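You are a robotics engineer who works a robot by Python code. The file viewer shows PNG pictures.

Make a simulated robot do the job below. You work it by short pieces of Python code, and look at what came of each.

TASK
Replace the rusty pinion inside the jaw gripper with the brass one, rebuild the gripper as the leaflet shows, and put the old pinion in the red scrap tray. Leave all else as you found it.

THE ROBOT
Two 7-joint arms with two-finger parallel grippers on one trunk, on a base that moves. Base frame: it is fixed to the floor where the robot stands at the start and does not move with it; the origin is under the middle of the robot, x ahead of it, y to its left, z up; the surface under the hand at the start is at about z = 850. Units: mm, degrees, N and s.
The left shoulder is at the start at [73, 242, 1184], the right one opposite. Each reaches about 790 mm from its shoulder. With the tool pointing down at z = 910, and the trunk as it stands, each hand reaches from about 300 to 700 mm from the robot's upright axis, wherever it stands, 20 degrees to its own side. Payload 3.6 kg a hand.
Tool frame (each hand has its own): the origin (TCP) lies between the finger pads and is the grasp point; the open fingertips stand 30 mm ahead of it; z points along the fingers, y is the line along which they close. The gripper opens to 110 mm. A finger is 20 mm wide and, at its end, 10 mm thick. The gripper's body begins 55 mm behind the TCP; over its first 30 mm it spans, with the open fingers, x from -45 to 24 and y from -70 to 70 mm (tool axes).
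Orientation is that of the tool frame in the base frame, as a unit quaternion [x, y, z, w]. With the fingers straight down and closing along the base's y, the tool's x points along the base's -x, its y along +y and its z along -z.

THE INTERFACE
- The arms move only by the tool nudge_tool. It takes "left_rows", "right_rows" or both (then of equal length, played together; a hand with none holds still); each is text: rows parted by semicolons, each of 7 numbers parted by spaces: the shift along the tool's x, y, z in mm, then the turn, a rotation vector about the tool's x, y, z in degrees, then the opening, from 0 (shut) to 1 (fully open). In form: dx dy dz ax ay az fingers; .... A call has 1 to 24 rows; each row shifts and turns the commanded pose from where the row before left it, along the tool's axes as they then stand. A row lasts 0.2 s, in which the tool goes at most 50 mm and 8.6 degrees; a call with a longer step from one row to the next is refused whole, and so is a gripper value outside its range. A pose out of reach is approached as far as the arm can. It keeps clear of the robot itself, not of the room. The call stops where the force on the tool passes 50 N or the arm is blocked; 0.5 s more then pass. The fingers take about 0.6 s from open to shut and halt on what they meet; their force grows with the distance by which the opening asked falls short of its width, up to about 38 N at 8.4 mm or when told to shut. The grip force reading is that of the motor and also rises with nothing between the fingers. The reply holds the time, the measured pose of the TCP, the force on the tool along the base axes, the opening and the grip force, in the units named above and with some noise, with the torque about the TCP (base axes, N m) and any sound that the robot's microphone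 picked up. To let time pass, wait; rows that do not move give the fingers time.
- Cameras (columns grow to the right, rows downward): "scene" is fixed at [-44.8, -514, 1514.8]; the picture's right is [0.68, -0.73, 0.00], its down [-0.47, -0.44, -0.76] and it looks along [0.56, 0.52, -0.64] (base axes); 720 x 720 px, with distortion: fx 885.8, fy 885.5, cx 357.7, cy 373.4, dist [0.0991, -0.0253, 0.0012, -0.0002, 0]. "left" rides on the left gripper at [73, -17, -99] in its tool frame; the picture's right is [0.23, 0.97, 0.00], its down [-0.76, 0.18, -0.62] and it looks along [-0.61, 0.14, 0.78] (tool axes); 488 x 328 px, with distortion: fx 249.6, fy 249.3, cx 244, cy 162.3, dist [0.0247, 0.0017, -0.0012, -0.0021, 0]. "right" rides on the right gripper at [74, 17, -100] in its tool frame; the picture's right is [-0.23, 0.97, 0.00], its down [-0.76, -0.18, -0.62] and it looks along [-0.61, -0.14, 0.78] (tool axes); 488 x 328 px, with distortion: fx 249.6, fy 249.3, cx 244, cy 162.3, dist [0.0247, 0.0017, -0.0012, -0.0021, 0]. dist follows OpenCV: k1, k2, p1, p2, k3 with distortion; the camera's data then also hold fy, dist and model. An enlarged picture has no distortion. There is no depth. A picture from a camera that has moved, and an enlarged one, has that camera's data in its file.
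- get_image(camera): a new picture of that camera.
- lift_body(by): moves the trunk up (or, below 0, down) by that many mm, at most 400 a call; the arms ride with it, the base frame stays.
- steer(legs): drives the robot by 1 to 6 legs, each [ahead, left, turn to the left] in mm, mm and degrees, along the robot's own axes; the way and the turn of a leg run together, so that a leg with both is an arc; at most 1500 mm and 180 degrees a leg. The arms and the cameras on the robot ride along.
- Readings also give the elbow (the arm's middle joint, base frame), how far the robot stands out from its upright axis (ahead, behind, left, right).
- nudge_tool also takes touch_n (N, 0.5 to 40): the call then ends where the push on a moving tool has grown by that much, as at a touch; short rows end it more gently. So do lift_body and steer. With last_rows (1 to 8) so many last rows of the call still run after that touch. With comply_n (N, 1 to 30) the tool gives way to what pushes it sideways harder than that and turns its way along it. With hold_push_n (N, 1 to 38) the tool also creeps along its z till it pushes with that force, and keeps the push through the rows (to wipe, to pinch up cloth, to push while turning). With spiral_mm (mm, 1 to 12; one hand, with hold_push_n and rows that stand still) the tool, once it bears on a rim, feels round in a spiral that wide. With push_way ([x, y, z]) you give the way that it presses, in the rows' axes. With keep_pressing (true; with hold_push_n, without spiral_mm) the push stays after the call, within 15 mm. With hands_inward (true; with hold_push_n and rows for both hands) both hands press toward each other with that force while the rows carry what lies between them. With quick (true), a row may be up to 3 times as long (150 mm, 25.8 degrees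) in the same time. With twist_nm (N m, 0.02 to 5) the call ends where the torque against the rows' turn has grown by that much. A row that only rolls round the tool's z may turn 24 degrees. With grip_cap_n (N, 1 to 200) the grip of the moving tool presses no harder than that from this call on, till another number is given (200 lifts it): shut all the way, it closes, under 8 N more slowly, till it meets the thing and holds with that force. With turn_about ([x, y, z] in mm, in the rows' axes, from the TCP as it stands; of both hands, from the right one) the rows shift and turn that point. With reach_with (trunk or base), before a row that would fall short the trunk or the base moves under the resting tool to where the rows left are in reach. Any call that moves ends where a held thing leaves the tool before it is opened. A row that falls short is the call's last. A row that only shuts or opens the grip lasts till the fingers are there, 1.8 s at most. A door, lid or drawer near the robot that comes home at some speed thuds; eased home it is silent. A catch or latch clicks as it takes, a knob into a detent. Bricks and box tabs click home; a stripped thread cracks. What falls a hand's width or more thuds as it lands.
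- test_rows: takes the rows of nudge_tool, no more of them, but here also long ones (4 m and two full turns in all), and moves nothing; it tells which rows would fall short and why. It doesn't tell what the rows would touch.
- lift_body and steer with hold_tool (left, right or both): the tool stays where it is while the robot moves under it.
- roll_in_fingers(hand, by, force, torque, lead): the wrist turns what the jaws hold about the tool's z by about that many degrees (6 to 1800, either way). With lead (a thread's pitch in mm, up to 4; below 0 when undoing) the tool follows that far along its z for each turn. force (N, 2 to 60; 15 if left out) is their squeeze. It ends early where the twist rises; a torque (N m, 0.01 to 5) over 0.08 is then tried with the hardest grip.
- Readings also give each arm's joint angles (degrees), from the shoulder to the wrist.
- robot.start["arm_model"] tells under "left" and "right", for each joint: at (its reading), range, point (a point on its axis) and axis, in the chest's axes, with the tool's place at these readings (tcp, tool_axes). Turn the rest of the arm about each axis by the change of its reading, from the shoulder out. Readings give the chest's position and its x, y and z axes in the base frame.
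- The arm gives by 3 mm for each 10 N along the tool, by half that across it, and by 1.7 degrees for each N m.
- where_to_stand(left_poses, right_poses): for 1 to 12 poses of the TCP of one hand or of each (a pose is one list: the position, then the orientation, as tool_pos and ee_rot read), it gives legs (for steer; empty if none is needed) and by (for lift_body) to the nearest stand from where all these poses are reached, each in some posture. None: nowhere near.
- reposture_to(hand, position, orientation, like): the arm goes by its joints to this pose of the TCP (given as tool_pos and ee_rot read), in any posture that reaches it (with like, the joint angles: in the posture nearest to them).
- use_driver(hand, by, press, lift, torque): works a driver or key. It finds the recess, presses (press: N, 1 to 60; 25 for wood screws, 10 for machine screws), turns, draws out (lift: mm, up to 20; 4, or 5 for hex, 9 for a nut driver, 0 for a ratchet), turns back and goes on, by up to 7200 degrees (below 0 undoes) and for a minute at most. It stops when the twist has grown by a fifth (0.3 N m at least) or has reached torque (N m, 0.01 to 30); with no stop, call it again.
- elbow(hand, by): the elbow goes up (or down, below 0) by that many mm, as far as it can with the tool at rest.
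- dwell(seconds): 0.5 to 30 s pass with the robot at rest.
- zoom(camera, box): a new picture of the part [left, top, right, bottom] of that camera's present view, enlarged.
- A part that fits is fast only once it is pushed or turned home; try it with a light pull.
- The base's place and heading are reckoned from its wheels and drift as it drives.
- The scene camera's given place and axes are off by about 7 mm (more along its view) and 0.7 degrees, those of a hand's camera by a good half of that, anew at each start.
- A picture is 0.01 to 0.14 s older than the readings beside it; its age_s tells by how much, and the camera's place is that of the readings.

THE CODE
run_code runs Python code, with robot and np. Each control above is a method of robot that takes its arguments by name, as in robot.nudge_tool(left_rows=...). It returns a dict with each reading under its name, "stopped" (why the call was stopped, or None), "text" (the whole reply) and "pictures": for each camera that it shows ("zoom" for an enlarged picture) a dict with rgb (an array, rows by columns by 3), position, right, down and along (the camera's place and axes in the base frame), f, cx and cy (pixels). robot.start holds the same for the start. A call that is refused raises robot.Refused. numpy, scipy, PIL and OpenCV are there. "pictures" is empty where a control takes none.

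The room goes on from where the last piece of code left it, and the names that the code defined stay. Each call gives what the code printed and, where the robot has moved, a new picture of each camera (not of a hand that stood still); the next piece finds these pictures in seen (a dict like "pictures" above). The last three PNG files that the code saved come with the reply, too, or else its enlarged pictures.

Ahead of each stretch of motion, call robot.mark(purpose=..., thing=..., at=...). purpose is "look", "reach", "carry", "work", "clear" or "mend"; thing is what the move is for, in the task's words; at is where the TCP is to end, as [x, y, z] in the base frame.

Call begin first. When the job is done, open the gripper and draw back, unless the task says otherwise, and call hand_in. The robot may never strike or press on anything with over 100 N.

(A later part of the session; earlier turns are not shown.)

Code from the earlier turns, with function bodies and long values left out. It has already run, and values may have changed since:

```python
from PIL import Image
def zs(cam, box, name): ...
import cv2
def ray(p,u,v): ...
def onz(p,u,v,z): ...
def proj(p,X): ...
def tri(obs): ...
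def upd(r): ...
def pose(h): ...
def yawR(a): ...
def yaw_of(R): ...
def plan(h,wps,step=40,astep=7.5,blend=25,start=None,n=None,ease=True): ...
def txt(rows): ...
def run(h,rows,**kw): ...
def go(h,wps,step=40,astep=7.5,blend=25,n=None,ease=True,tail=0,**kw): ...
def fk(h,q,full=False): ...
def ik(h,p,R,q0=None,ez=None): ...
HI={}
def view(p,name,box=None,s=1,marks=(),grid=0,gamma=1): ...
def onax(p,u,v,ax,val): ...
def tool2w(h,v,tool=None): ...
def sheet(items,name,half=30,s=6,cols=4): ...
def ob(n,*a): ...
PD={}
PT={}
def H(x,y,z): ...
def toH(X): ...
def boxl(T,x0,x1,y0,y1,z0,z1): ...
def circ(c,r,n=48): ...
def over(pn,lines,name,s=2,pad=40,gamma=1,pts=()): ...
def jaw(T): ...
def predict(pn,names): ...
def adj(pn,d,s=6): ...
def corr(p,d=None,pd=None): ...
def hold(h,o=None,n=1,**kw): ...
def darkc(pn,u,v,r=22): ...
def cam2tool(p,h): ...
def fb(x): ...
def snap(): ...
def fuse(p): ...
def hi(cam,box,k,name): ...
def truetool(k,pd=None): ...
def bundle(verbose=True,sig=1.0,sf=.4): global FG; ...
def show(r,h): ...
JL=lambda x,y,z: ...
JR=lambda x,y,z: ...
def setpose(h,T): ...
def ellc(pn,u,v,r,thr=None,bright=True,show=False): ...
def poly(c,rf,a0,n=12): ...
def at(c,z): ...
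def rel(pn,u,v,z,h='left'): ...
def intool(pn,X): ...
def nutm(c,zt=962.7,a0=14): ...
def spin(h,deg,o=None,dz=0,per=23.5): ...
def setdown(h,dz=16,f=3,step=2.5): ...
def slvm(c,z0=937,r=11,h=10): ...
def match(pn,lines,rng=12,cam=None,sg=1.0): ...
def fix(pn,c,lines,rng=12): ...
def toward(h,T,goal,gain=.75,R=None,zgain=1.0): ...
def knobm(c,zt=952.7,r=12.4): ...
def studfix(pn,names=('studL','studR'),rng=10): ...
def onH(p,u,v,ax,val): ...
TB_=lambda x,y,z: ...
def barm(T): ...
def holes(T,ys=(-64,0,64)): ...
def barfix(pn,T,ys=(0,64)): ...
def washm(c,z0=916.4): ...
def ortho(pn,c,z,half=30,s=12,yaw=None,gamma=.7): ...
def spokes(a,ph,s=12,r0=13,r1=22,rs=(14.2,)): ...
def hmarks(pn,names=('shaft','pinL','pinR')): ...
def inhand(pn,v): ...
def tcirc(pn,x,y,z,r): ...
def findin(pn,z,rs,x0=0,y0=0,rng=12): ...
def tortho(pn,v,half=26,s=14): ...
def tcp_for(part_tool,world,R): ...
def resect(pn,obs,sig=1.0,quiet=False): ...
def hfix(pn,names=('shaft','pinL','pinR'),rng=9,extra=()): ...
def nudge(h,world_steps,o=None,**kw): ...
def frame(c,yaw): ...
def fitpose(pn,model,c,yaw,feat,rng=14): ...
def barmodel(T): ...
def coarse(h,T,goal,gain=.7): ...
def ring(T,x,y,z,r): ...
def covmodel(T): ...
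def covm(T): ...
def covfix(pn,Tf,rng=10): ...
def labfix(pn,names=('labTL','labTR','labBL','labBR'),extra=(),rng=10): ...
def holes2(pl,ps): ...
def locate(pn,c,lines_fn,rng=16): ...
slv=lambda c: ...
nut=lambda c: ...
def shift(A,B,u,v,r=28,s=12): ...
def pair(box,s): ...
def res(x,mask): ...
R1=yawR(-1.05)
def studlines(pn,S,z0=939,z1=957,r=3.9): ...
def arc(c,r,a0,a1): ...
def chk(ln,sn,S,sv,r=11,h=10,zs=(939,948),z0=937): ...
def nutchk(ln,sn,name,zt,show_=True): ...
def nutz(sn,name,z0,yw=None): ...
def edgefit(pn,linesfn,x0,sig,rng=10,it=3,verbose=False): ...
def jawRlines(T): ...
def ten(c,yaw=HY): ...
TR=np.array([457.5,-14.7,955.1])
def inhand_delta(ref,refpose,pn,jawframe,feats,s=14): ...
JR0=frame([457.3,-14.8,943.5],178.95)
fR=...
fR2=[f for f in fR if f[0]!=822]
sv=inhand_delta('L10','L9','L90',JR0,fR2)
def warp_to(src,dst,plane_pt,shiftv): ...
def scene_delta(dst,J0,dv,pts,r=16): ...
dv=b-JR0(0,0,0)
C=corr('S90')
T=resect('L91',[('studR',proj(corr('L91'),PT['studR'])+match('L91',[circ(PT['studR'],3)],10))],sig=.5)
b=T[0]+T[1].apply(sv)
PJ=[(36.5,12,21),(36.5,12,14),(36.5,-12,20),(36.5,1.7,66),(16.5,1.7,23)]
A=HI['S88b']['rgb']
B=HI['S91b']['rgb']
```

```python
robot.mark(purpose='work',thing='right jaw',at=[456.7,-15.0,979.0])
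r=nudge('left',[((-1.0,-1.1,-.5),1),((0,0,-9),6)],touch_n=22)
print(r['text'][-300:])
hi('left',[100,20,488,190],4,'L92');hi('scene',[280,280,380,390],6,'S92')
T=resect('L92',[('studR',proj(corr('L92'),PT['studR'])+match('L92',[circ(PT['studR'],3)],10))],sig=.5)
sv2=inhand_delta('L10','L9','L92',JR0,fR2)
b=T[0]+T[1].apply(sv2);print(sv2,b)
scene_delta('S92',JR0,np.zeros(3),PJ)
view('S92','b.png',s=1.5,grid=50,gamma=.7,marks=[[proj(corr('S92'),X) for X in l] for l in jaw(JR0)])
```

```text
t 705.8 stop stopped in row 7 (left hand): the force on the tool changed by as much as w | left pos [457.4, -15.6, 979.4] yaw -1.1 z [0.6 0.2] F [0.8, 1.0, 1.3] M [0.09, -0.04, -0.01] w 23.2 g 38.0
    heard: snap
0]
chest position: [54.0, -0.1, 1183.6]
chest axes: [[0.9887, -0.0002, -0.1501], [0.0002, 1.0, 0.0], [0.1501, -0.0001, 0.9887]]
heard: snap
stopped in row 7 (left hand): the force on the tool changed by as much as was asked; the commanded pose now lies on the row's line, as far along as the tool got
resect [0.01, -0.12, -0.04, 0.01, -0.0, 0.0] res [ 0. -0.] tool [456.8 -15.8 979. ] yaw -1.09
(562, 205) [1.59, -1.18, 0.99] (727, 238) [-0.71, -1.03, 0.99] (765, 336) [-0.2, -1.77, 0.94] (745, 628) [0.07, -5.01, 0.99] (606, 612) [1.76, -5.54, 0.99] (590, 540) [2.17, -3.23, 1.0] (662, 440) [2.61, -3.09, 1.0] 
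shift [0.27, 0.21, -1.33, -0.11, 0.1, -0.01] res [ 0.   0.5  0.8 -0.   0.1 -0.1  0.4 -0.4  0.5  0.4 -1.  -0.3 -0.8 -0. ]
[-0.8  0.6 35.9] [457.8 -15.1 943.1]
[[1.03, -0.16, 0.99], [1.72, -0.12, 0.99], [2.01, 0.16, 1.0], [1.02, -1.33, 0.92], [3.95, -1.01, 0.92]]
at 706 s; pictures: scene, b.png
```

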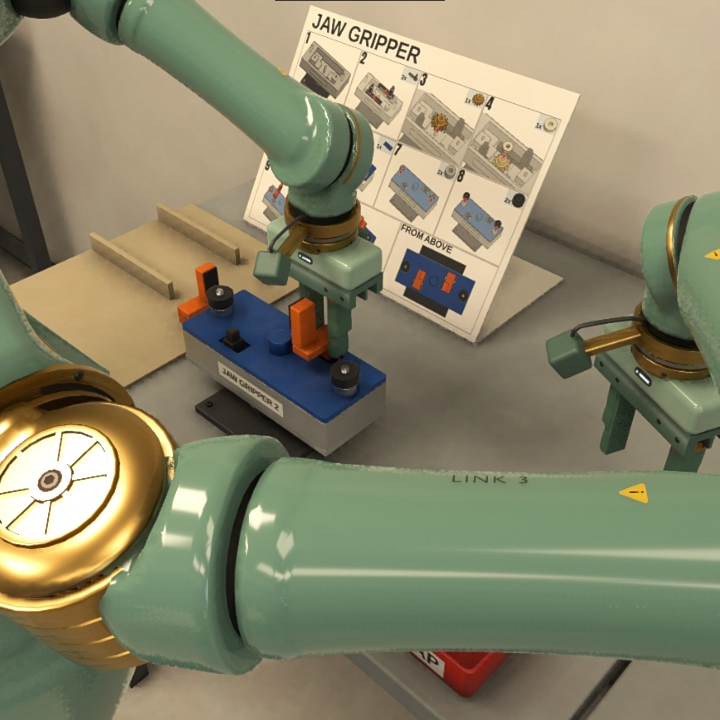

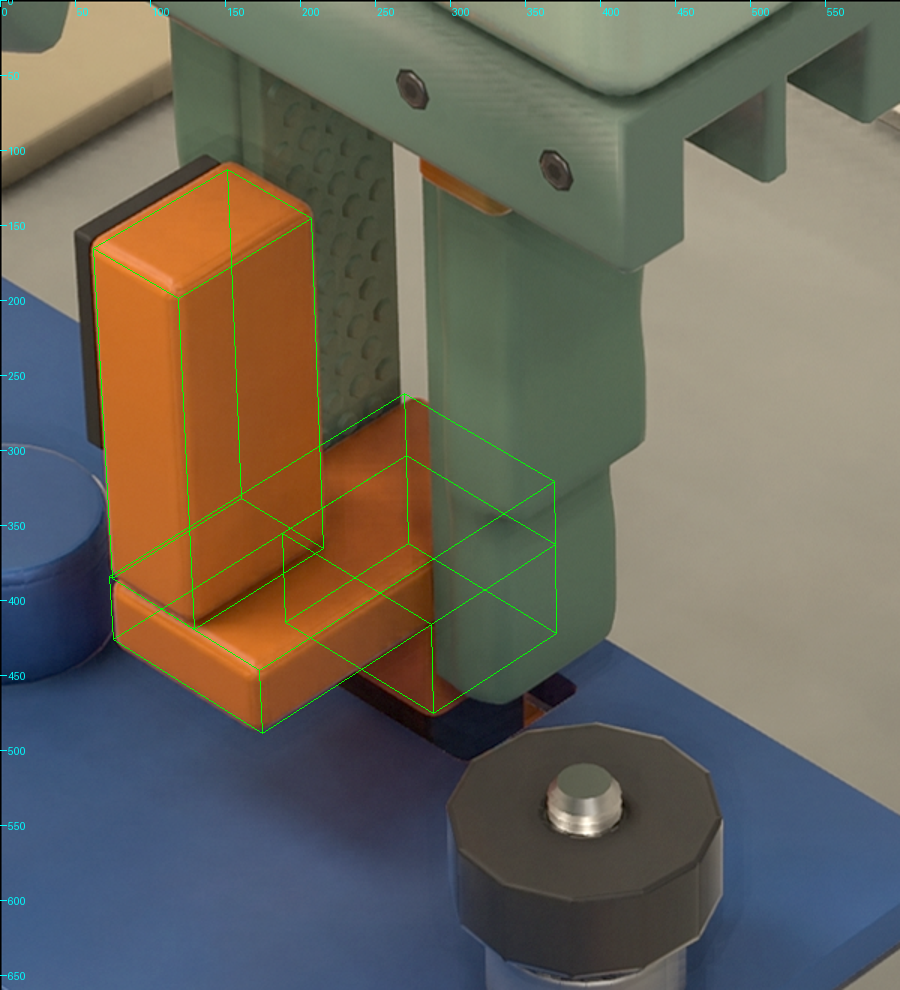

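```python
r=nudge('left',[((0,0,1.8),2),((0,0,0),3)])
print(r.get('left_mean force'))
hi('scene',[280,280,380,390],6,'S93');scene_delta('S93',JR0,np.zeros(3),PJ);
```

```text
t 707.0 stop  | left pos [454.8, -16.4, 980.0] yaw -1.1 z [0.4 0.2] F [-0.9, 0.9, -2.7] M [0.01, -0.05, 0.0] w 23.2 g 38.1
[0.0, 0.24, -3.17]
[[2.24, -0.84, 0.99], [3.43, -0.45, 0.99], [3.38, -0.34, 1.0], [2.87, -1.85, 0.92], [5.21, -0.9, 0.93]]
at 707 s; pictures: scene, 1117_zoom.png
```

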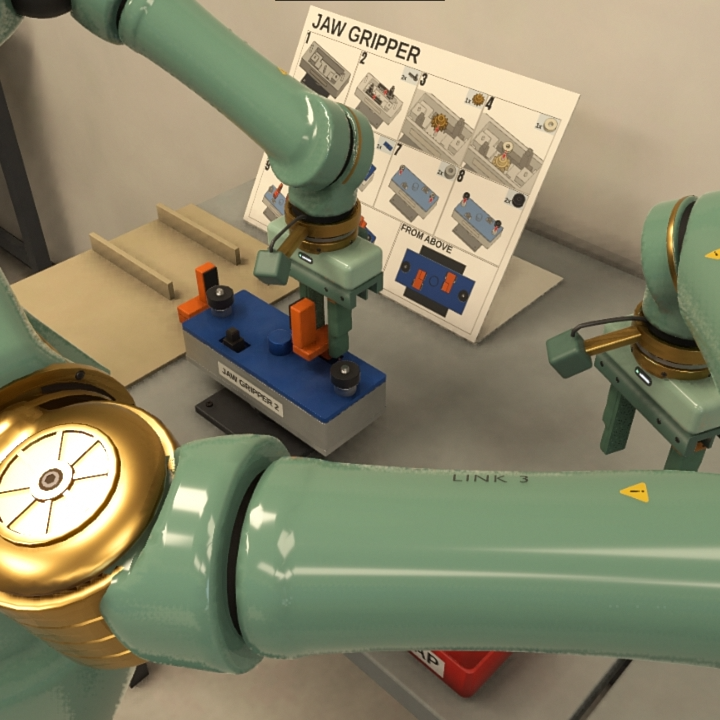

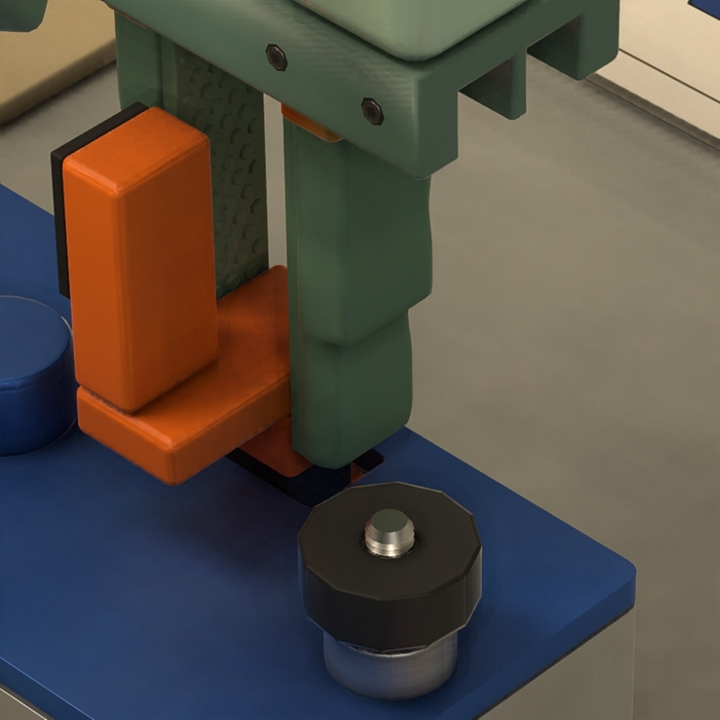

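```python
robot.mark(purpose='clear',thing='right jaw',at=[461.0,-15.0,1030.0])
run('left',[[0,0,.8,0,0,0,30/110],[0,0,0,0,0,0,38/110]])
j0=np.array([460.3,222.8,891.0])
robot.mark(purpose='reach',thing='left jaw',at=[float(x) for x in j0])
go('left',[(np.array([459,-15.5,1005]),R1,38),(np.array([466,-12,1036]),R1,None),(np.array([463,170,1025]),R1,None),(at(j0,985),R1,None),(at(j0,922),R1,None)],blend=30,tail=1)
hi('left',[170,60,340,220],5,'L94');hi('scene',[160,255,240,335],6,'S94')
JM=frame(at(j0,856.3),-1.05)
view('L94','a.png',s=1.2,grid=50,marks=[[proj(corr('L94'),X) for X in l] for l in jaw(JM)])
view('S94','b.png',s=1.5,grid=50,marks=[[proj(corr('S94'),X) for X in l] for l in jaw(JM)])
print(truetool('L94')[0],HI['L3']['cx'],HI['L3']['cy'],HI['L4']['cx'],HI['L4']['cy'],HI['L4']['f'])
view('L3','c.png',s=1.3,grid=50)
```

```text
t 708.0 stop  | left pos [455.2, -16.2, 980.5] yaw -1.1 z [0.4 0.2] F [-0.2, 0.7, 0.6] M [0.01, 0.02, 0.03] w 38.0 g 0.1
t 710.9 stop  | left pos [464.1, 225.5, 924.8] yaw -1.1 z [-0.2  0.2] F [0.2, -0.2, -0.1] M [0.0, 0.0, 0.0] w 38.0 g 0.1
[463.2 225.4 924.6] 496 489.20000000000005 496 649.2 998.4
at 711 s; pictures: scene, left, a.png, b.png, c.png
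```

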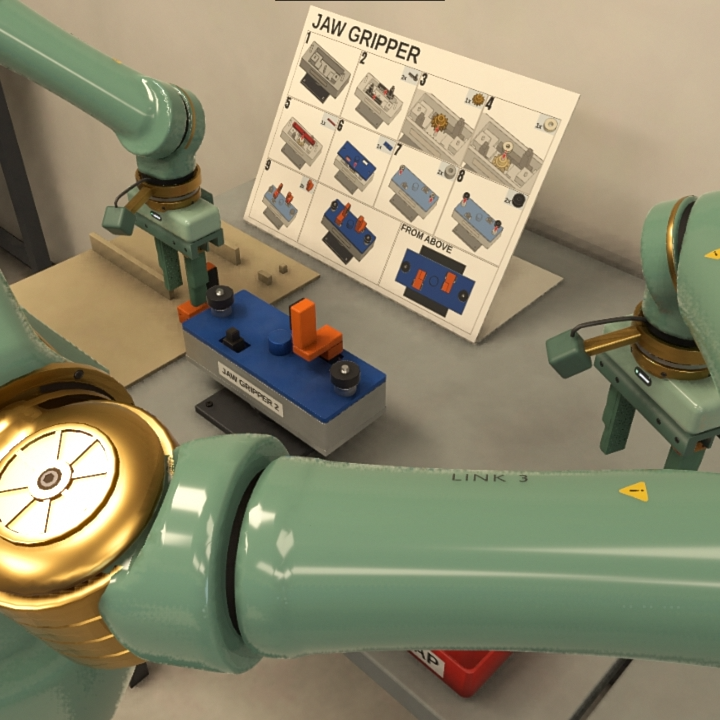

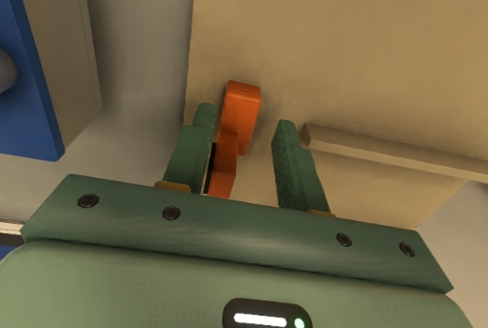

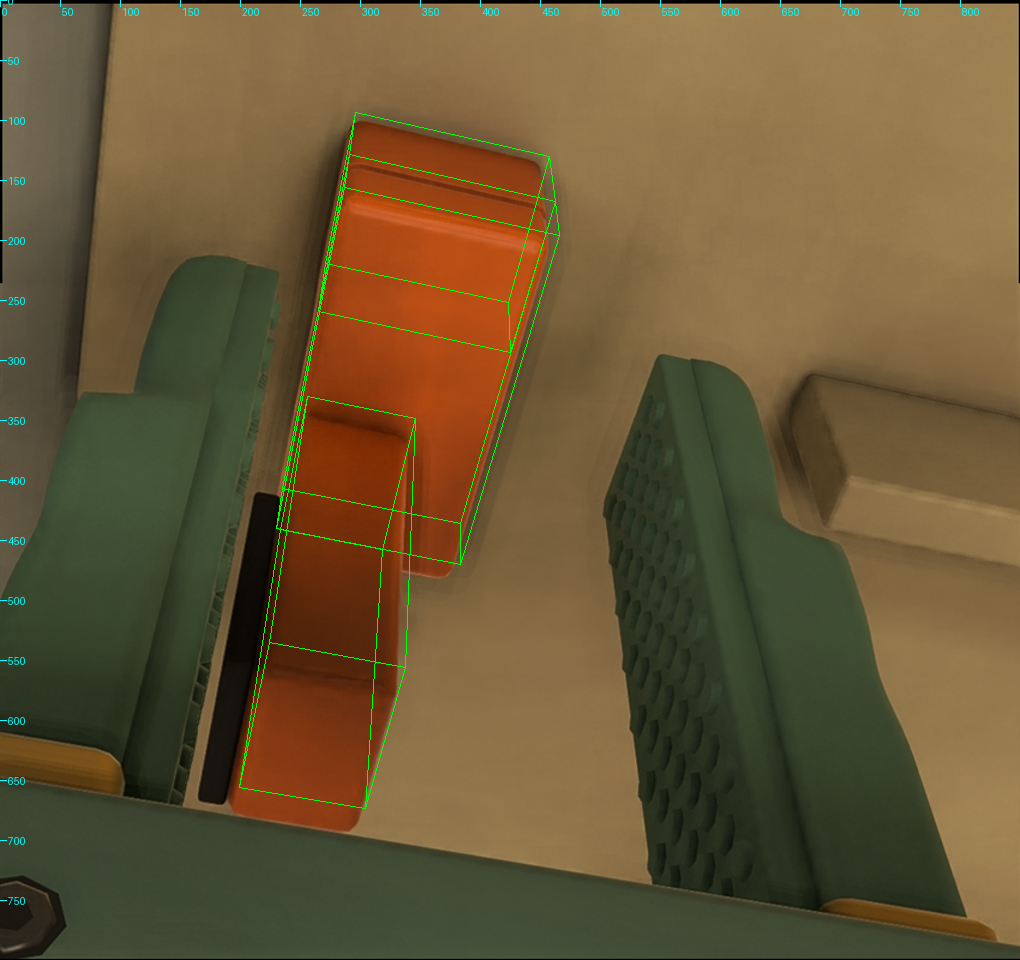

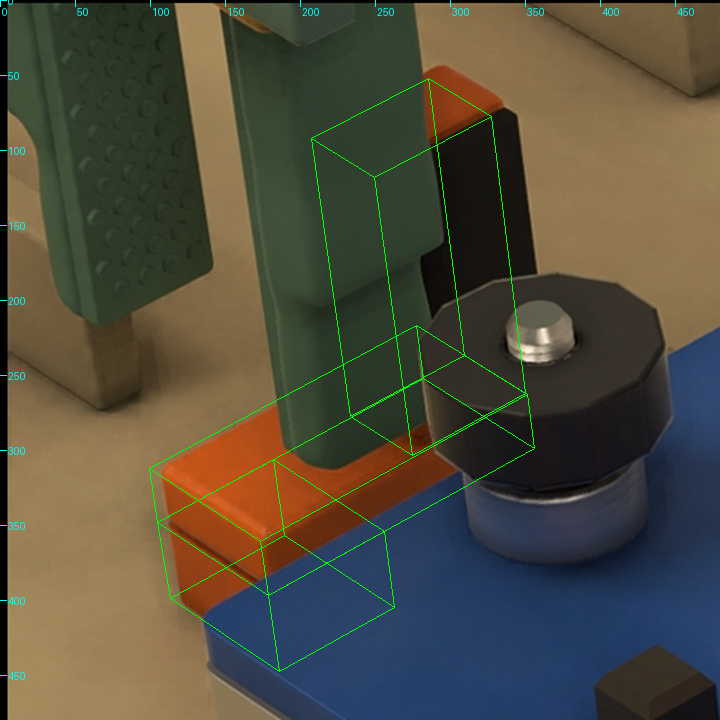

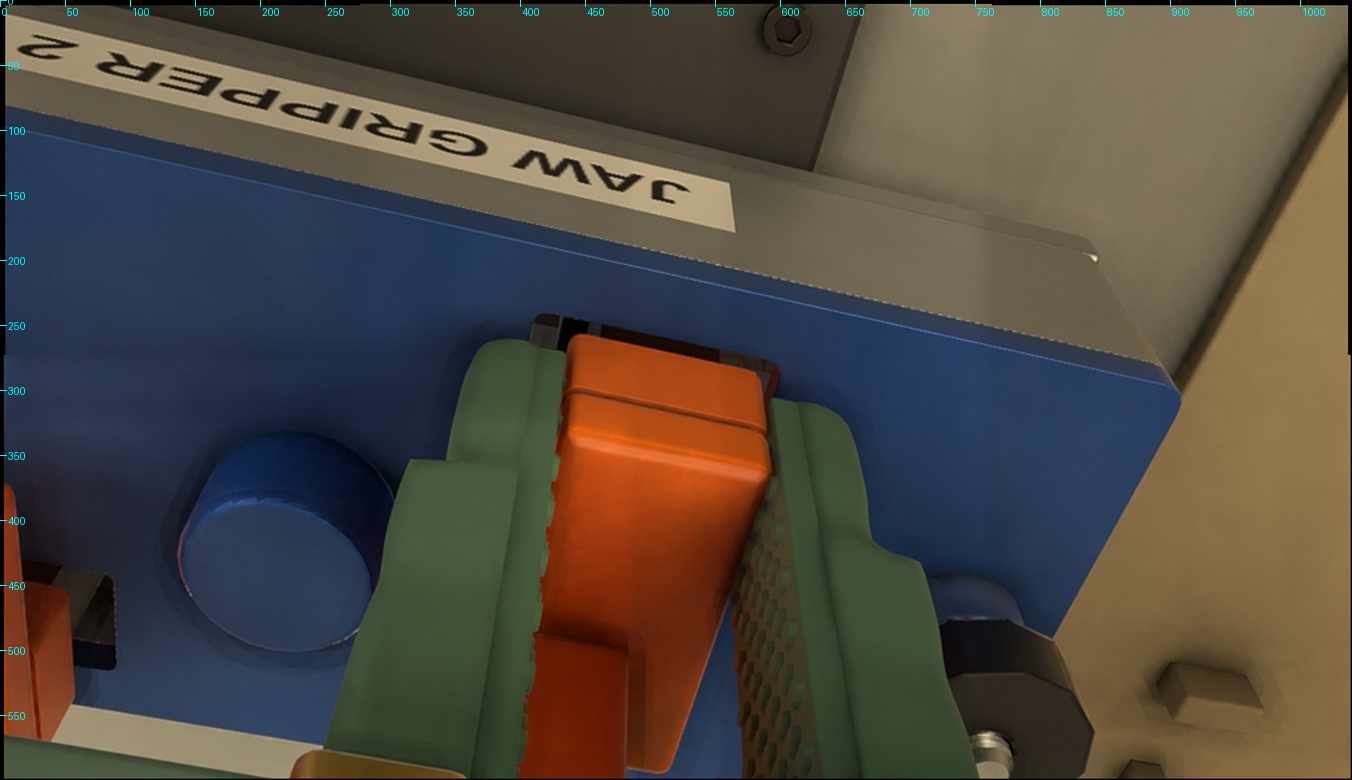

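```python
T=truetool('L94');gj=np.array([461.2,222.4,891.0])
coarse('left',T,gj,gain=.75)
run('left',plan('left',[(gj,R1,None)],n=3)+[[0]*6+[28/110]]+[[0]*6+[0]]*2)
hi('left',[120,0,380,190],4,'L95');print(HI['L95']['cx'],HI['L95']['cy'])
Image.fromarray(np.hstack([np.array(view(k,None,box=[300,350,720,760],s=1.9,grid=50)) for k in('L4','L95')])).save('a.png')
```

```text
t 712.8 stop  | left pos [459.7, 222.6, 890.1] yaw -0.9 z [ 0.6 -0.2] F [-0.4, -0.1, 1.3] M [-0.02, 0.0, 0.03] w 23.1 g 37.9
496 649.2
at 713 s; pictures: scene, left, a.png
```

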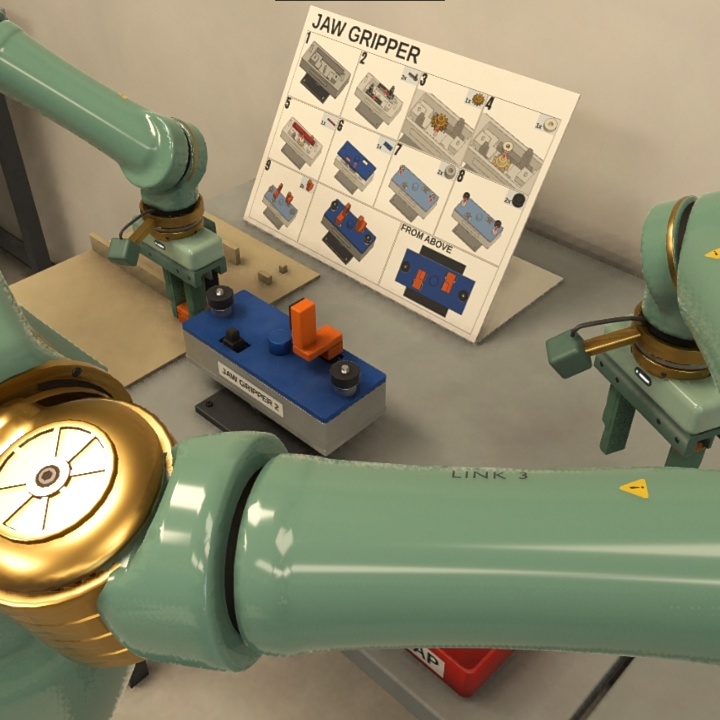

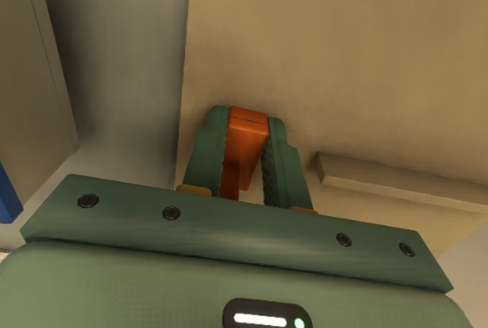

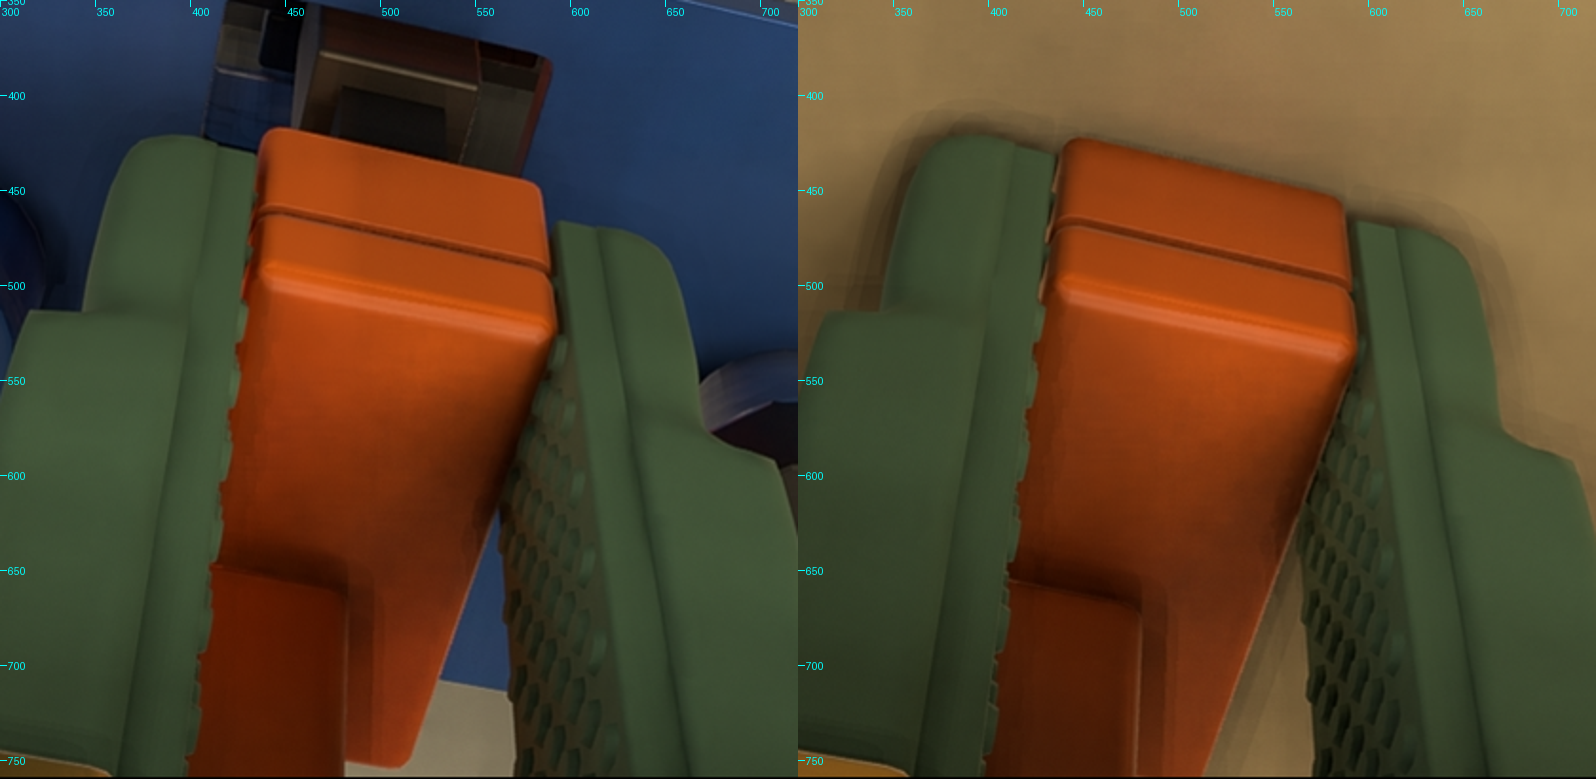

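```python
robot.mark(purpose='carry',thing='left jaw',at=[403.5,70.3,977.5])
p0,_=pose('left')
go('left',[(at(p0,930),R1,None),(at(p0,1020)+[-8,-22,0],R1,None),(np.array([403.5,70.3,1020]),R1,None),(np.array([403.5,70.3,998]),R1,None)],blend=35,tail=1)
hi('left',[120,0,380,190],4,'L96');hi('scene',[190,270,290,380],6,'S96')
T=labfix('L96',names=('labTL','labBL'),extra=(('studL',3),)) if False else None
view('L96','a.png',s=1.3,grid=50,marks=[[proj(corr('L96'),X) for X in l] for l in ten(PT['tenL0'])+[[PT[n] for n in('labTL','labTR','labBR','labBL','labTL')],circ(PT['studL'],3)]])
view('S96','b.png',s=1.5,grid=50,gamma=.7,marks=[[proj(corr('S96'),X) for X in l] for l in ten(PT['tenL0'])])
view('L4','c.png',s=1.3,grid=50,marks=[[proj(corr('L4'),X) for X in l] for l in ten(PT['tenL0'])+[[PT[n] for n in('labTL','labTR','labBR','labBL','labTL')],circ(PT['studL'],3)]])
```

```text
t 715.3 stop  | left pos [400.9, 68.3, 998.2] yaw -1.0 z [-0.6 -0.4] F [-0.4, -0.2, -0.2] M [0.01, 0.02, -0.05] w 23.0 g 37.3
at 715 s; pictures: scene, left, a.png, b.png, c.png
```

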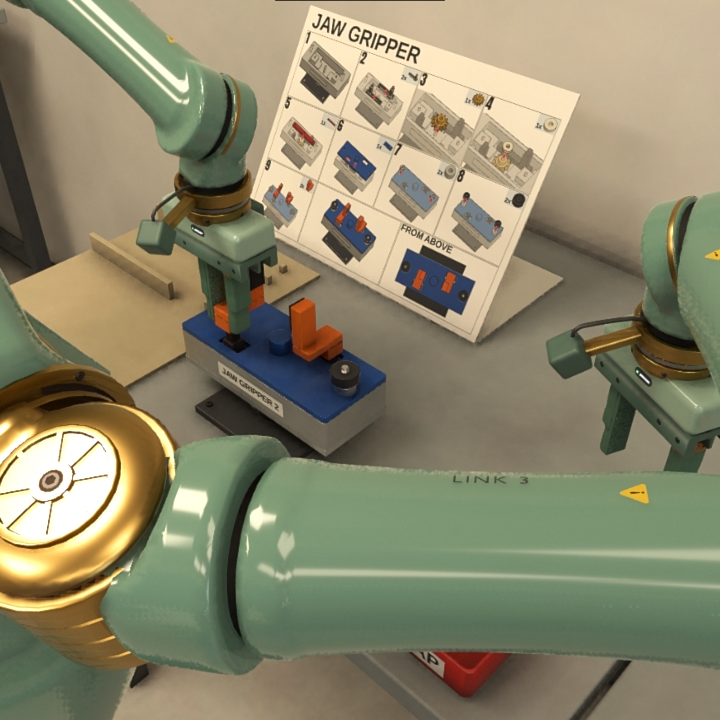

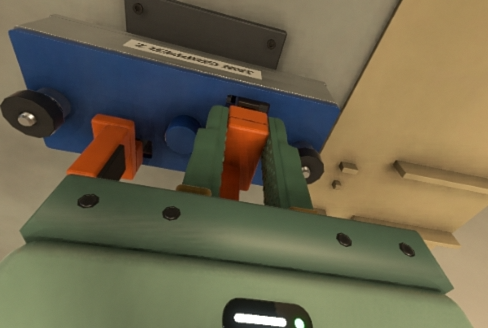

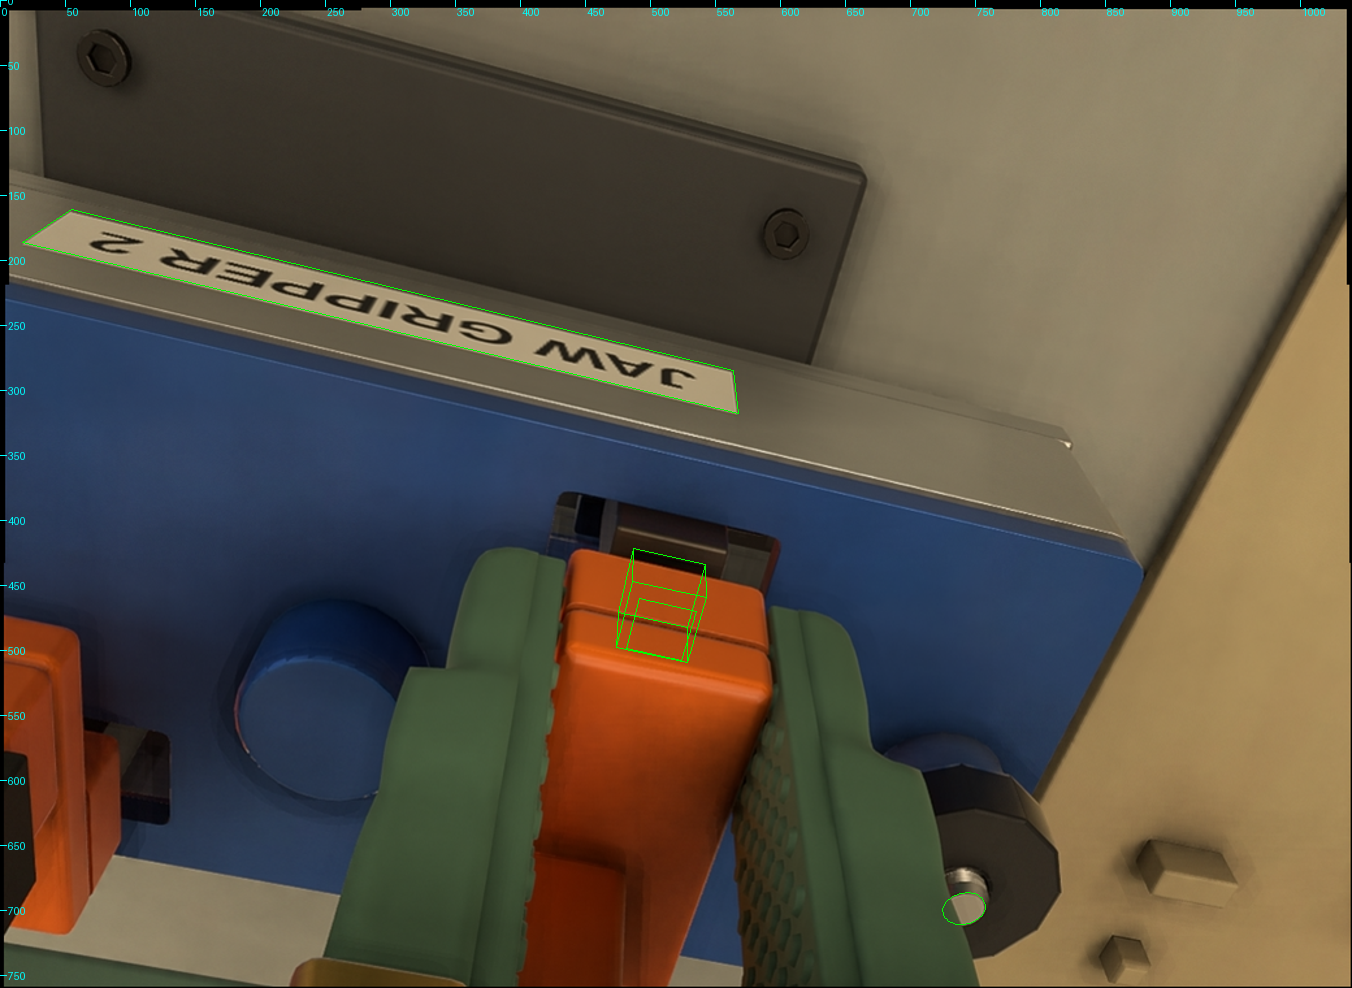

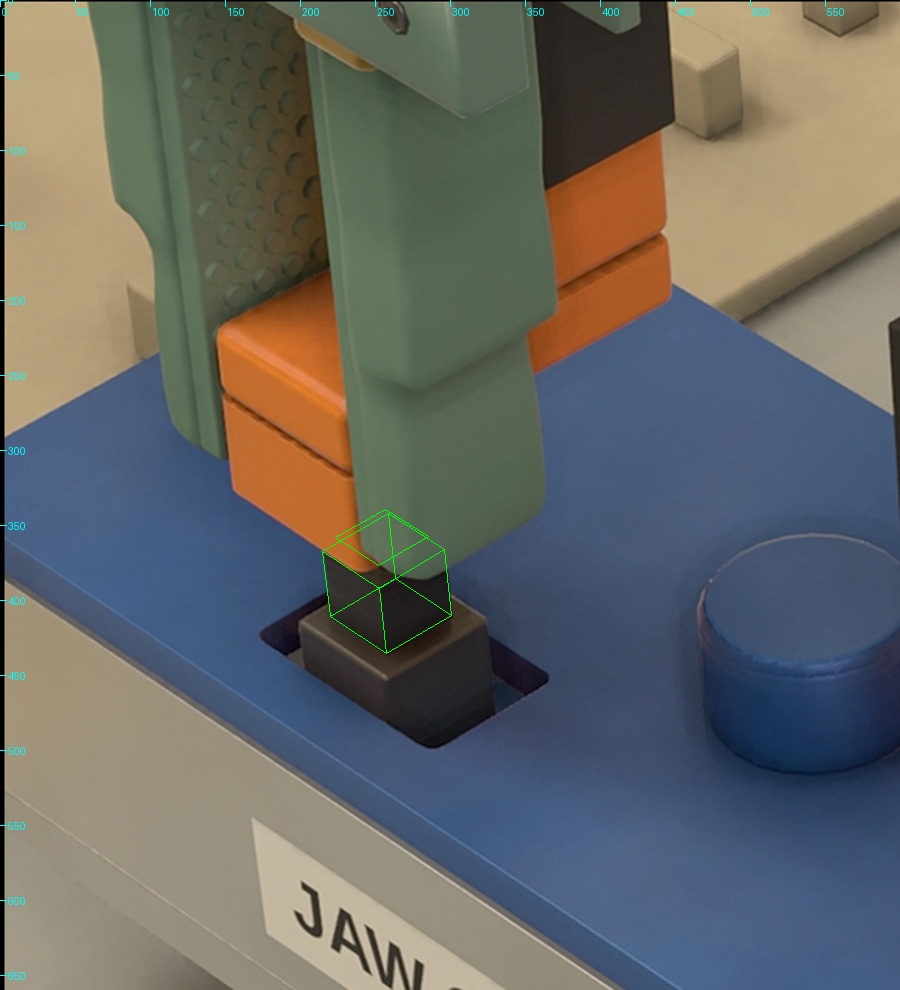

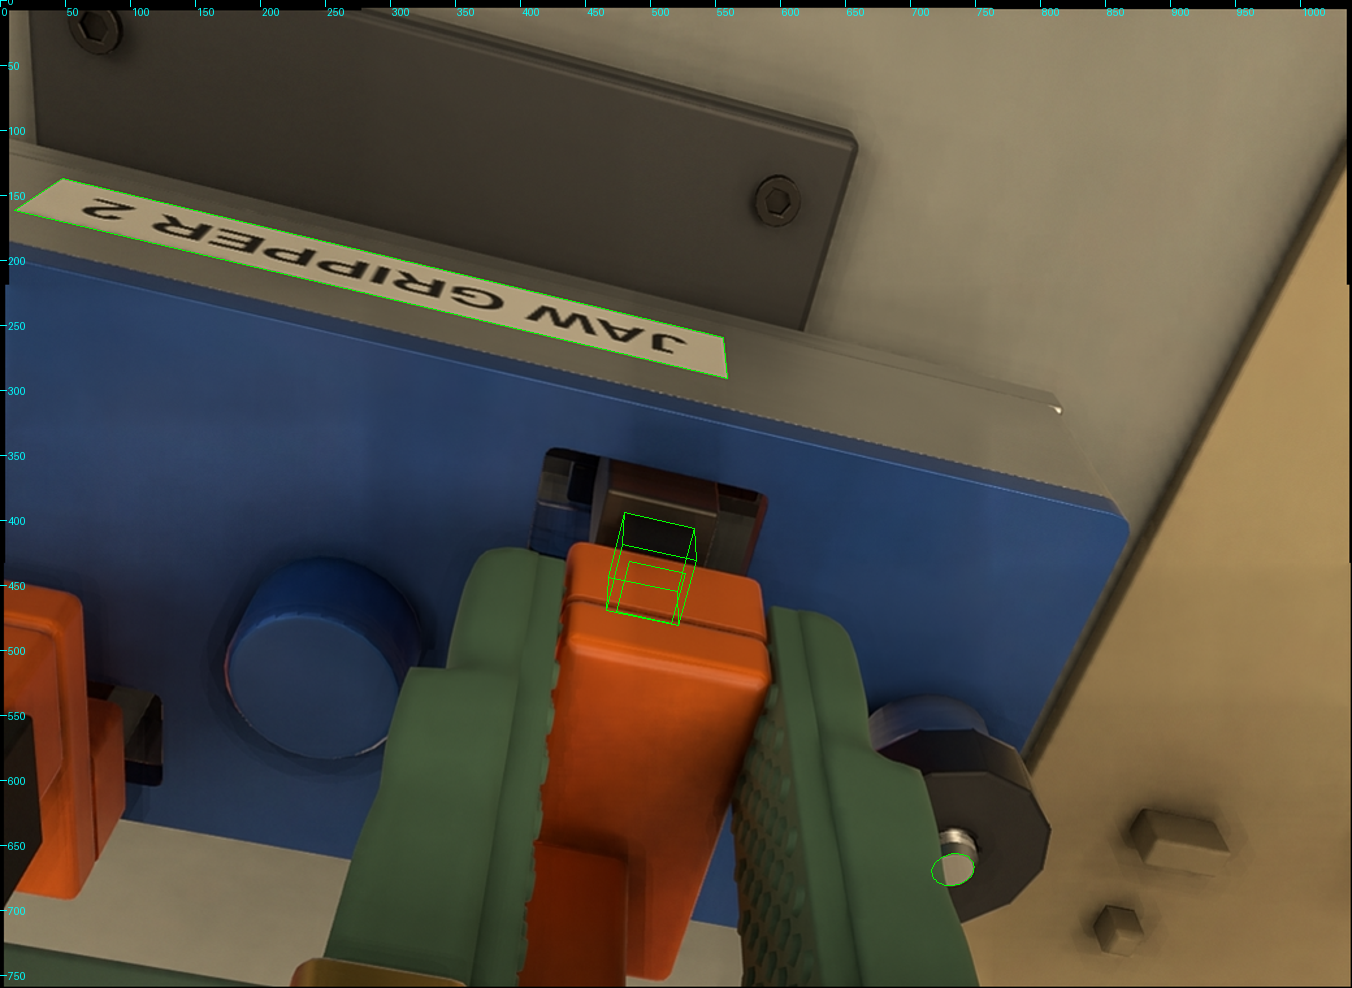

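```python
T=labfix('L96');TL=PT['tenL0']
T3=truetool('L3');print('T3',T3[0],PD.get('L3'))
# L3 and L4 share the grip; give L4's crop L3's camera pose
HI['L3c']=dict(HI['L4']);
for k in('position','right','down','along'): HI['L3c'][k]=HI['L3'][k]
PD['L3c']=PD.get('L3')
JL0=frame([404.7,69.6,943.5],-1.05)
fL=[(580,470,14,8),(582,500,14,14),(582,522,14,22),(450,462,12,13),(450,495,12,22),(475,662,14,22)]
sv=inhand_delta('L4','L3c','L96',JL0,fL)
b=T[0]+T[1].apply(sv);print('socket in tool',sv,'now',b,'need',TL-b)
view('S96','b.png',s=1.5,grid=50,gamma=.7,marks=[[proj(corr('S96'),X) for X in l] for l in jaw(frame(b,-1.05))])
over('L96',jaw(frame(b,-1.05))[:12],'a.png',s=2)
```

```text
resect [0.17, -0.07, -0.09, 0.01, 0.01, 0.01] res [ 0.2  0.3 -0.3  0.1 -0.  -0.2  0.2 -0.2] tool [400.9  68.7 998. ] yaw -1.00
T3 [403.4  69.5 978.9] None
(580, 470) [0.91, 1.22, 0.99] (582, 500) [1.33, 8.09, 0.99] (582, 522) [1.52, 9.04, 0.99] (450, 462) [-0.65, 6.3, 0.99] (450, 495) [-1.07, 7.01, 1.0] (475, 662) [-2.25, 8.31, 0.98] 
shift [-1.5, -0.42, 3.59, -0.33, 1.29, -0.27] res [ 0.7  3.4  0.2 -1.9  0.2 -0.7 -1.  -1.1 -0.6  0.7  0.6 -0.5]
socket in tool [ 0.3 -0.5 31.8] now [400.4  68.1 966.2] need [  4.3   2.5 -11.1]
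at 715 s; pictures: b.png, a.png
```

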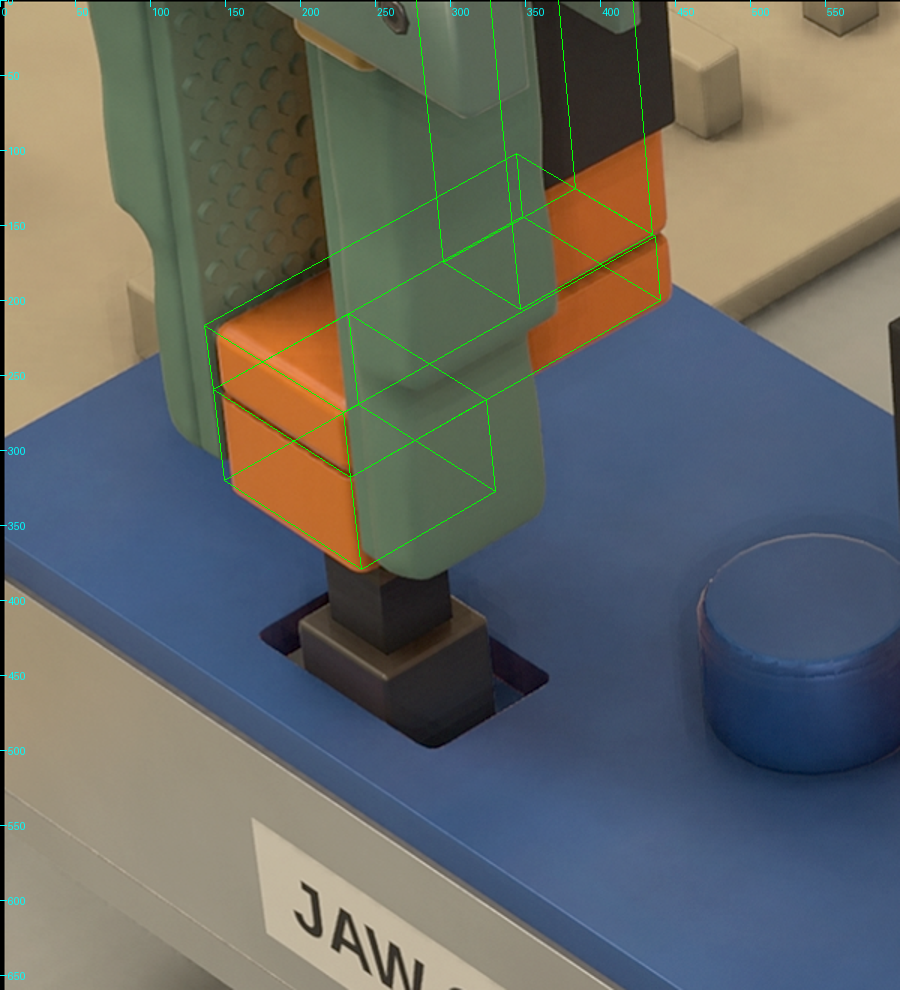

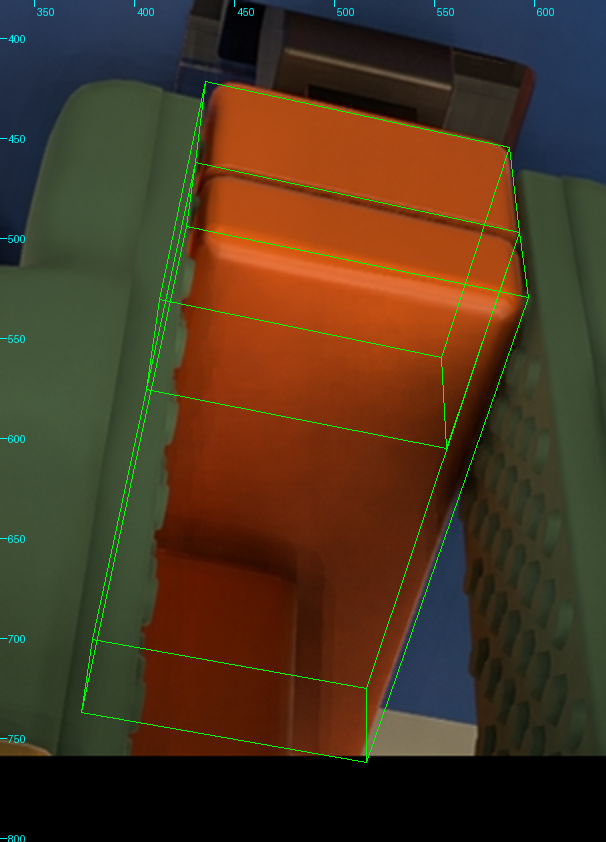

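```python
sv=np.array([-1.5,0,34.0])
r=nudge('left',[((2.2,1.7,-5.5),2),((0,0,0),1)])
hi('left',[120,0,380,190],4,'L97');hi('scene',[190,270,290,380],6,'S97')
T=labfix('L97');b=T[0]+T[1].apply(sv);print(b,'need',TL-b)
view('S97','b.png',s=1.5,grid=50,gamma=.7,marks=[[proj(corr('S97'),X) for X in l] for l in jaw(frame(b,-1.05))[:12]])
```

```text
t 716.2 stop  | left pos [405.5, 70.0, 991.4] yaw -1.1 z [-0.8 -0.2] F [0.6, -0.9, 0.3] M [-0.01, 0.03, 0.01] w 23.0 g 38.3
resect [0.24, 0.35, -0.19, -0.02, 0.02, -0.01] res [ 0.3  0.1 -0.8  0.2  0.4 -0.1  0.2  0. ] tool [406.   70.4 991.5] yaw -1.06
[407.2  70.3 957.4] need [-2.5  0.3 -2.3]
at 716 s; pictures: scene, left, b.png
```

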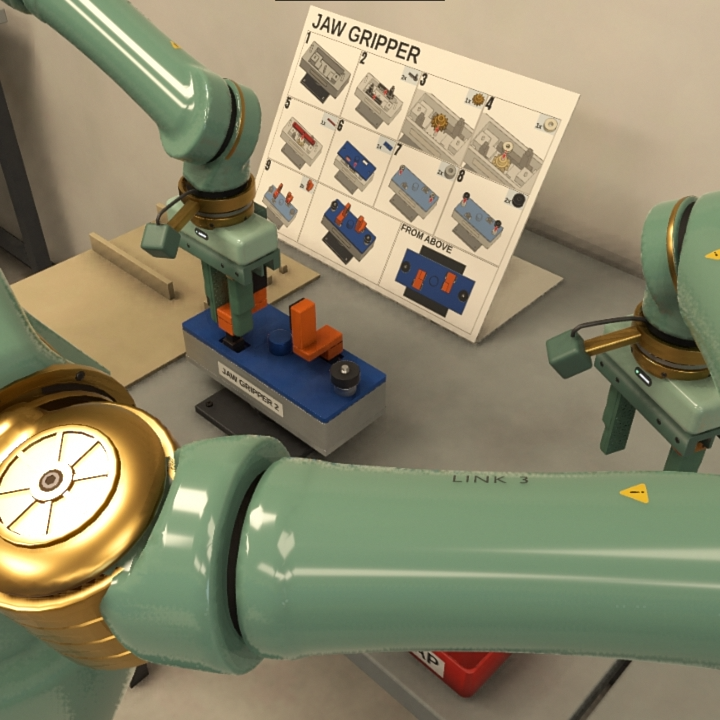

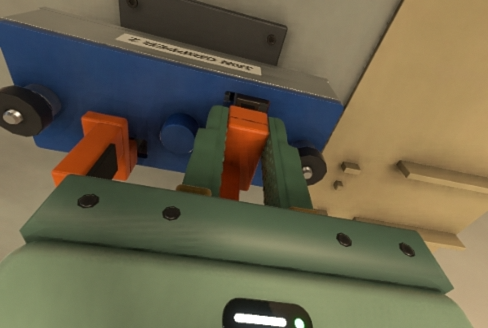

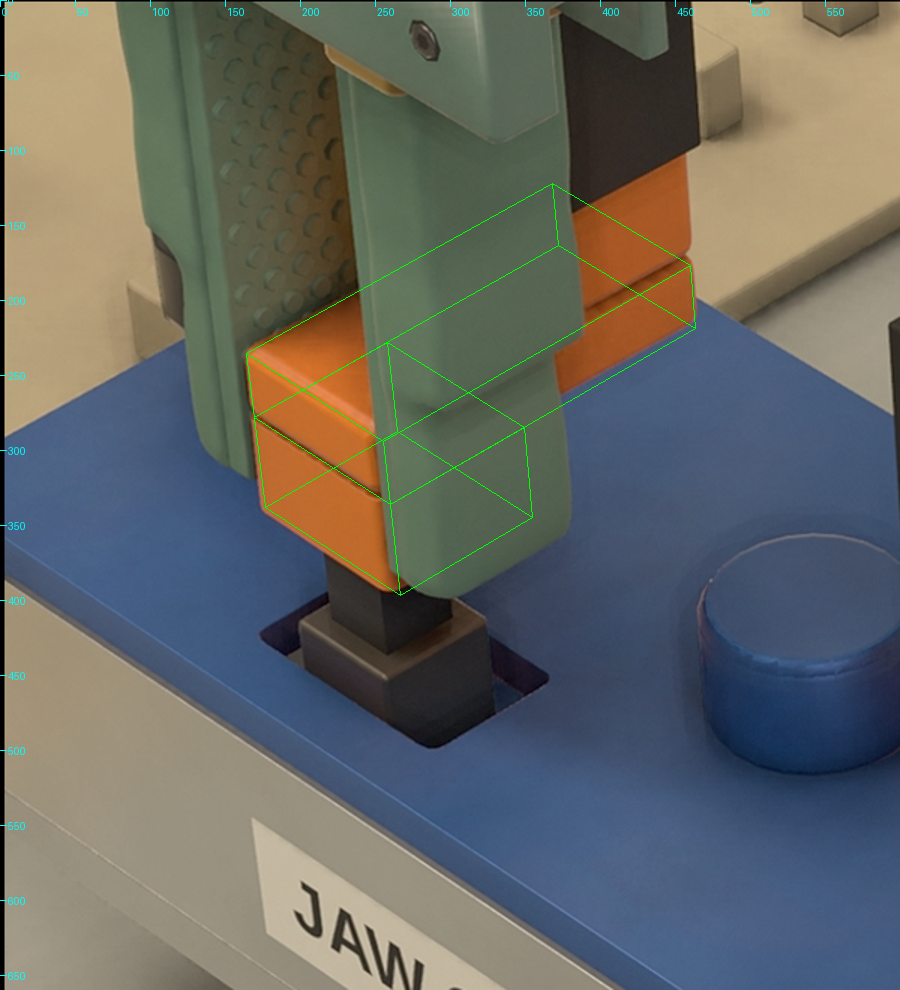

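```python
r=nudge('left',[((-1.6,.2,-.3),1),((0,0,0),1)])
hi('left',[120,0,380,190],4,'L98');hi('scene',[190,270,290,380],6,'S98')
T=labfix('L98');b=T[0]+T[1].apply(sv);print(b,'need',TL-b)
view('S98','b.png',s=1.2,grid=50,gamma=.7,marks=[[proj(corr('S98'),X) for X in l] for l in jaw(frame(b,-1.05))[:12]])
```

```text
t 717.0 stop  | left pos [404.2, 69.7, 991.9] yaw -0.9 z [-0.6 -0.2] F [0.1, 0.0, -0.8] M [0.01, 0.01, 0.03] w 23.0 g 38.1
resect [-0.06, 0.04, -0.38, 0.01, -0.01, 0.01] res [ 0.2  0.2 -1.1  0.   0.2 -0.   0.4 -0.2] tool [404.1  70.4 991.5] yaw -1.00
[405.3  70.3 957.5] need [-0.6  0.3 -2.4]
at 717 s; pictures: scene, b.png
```

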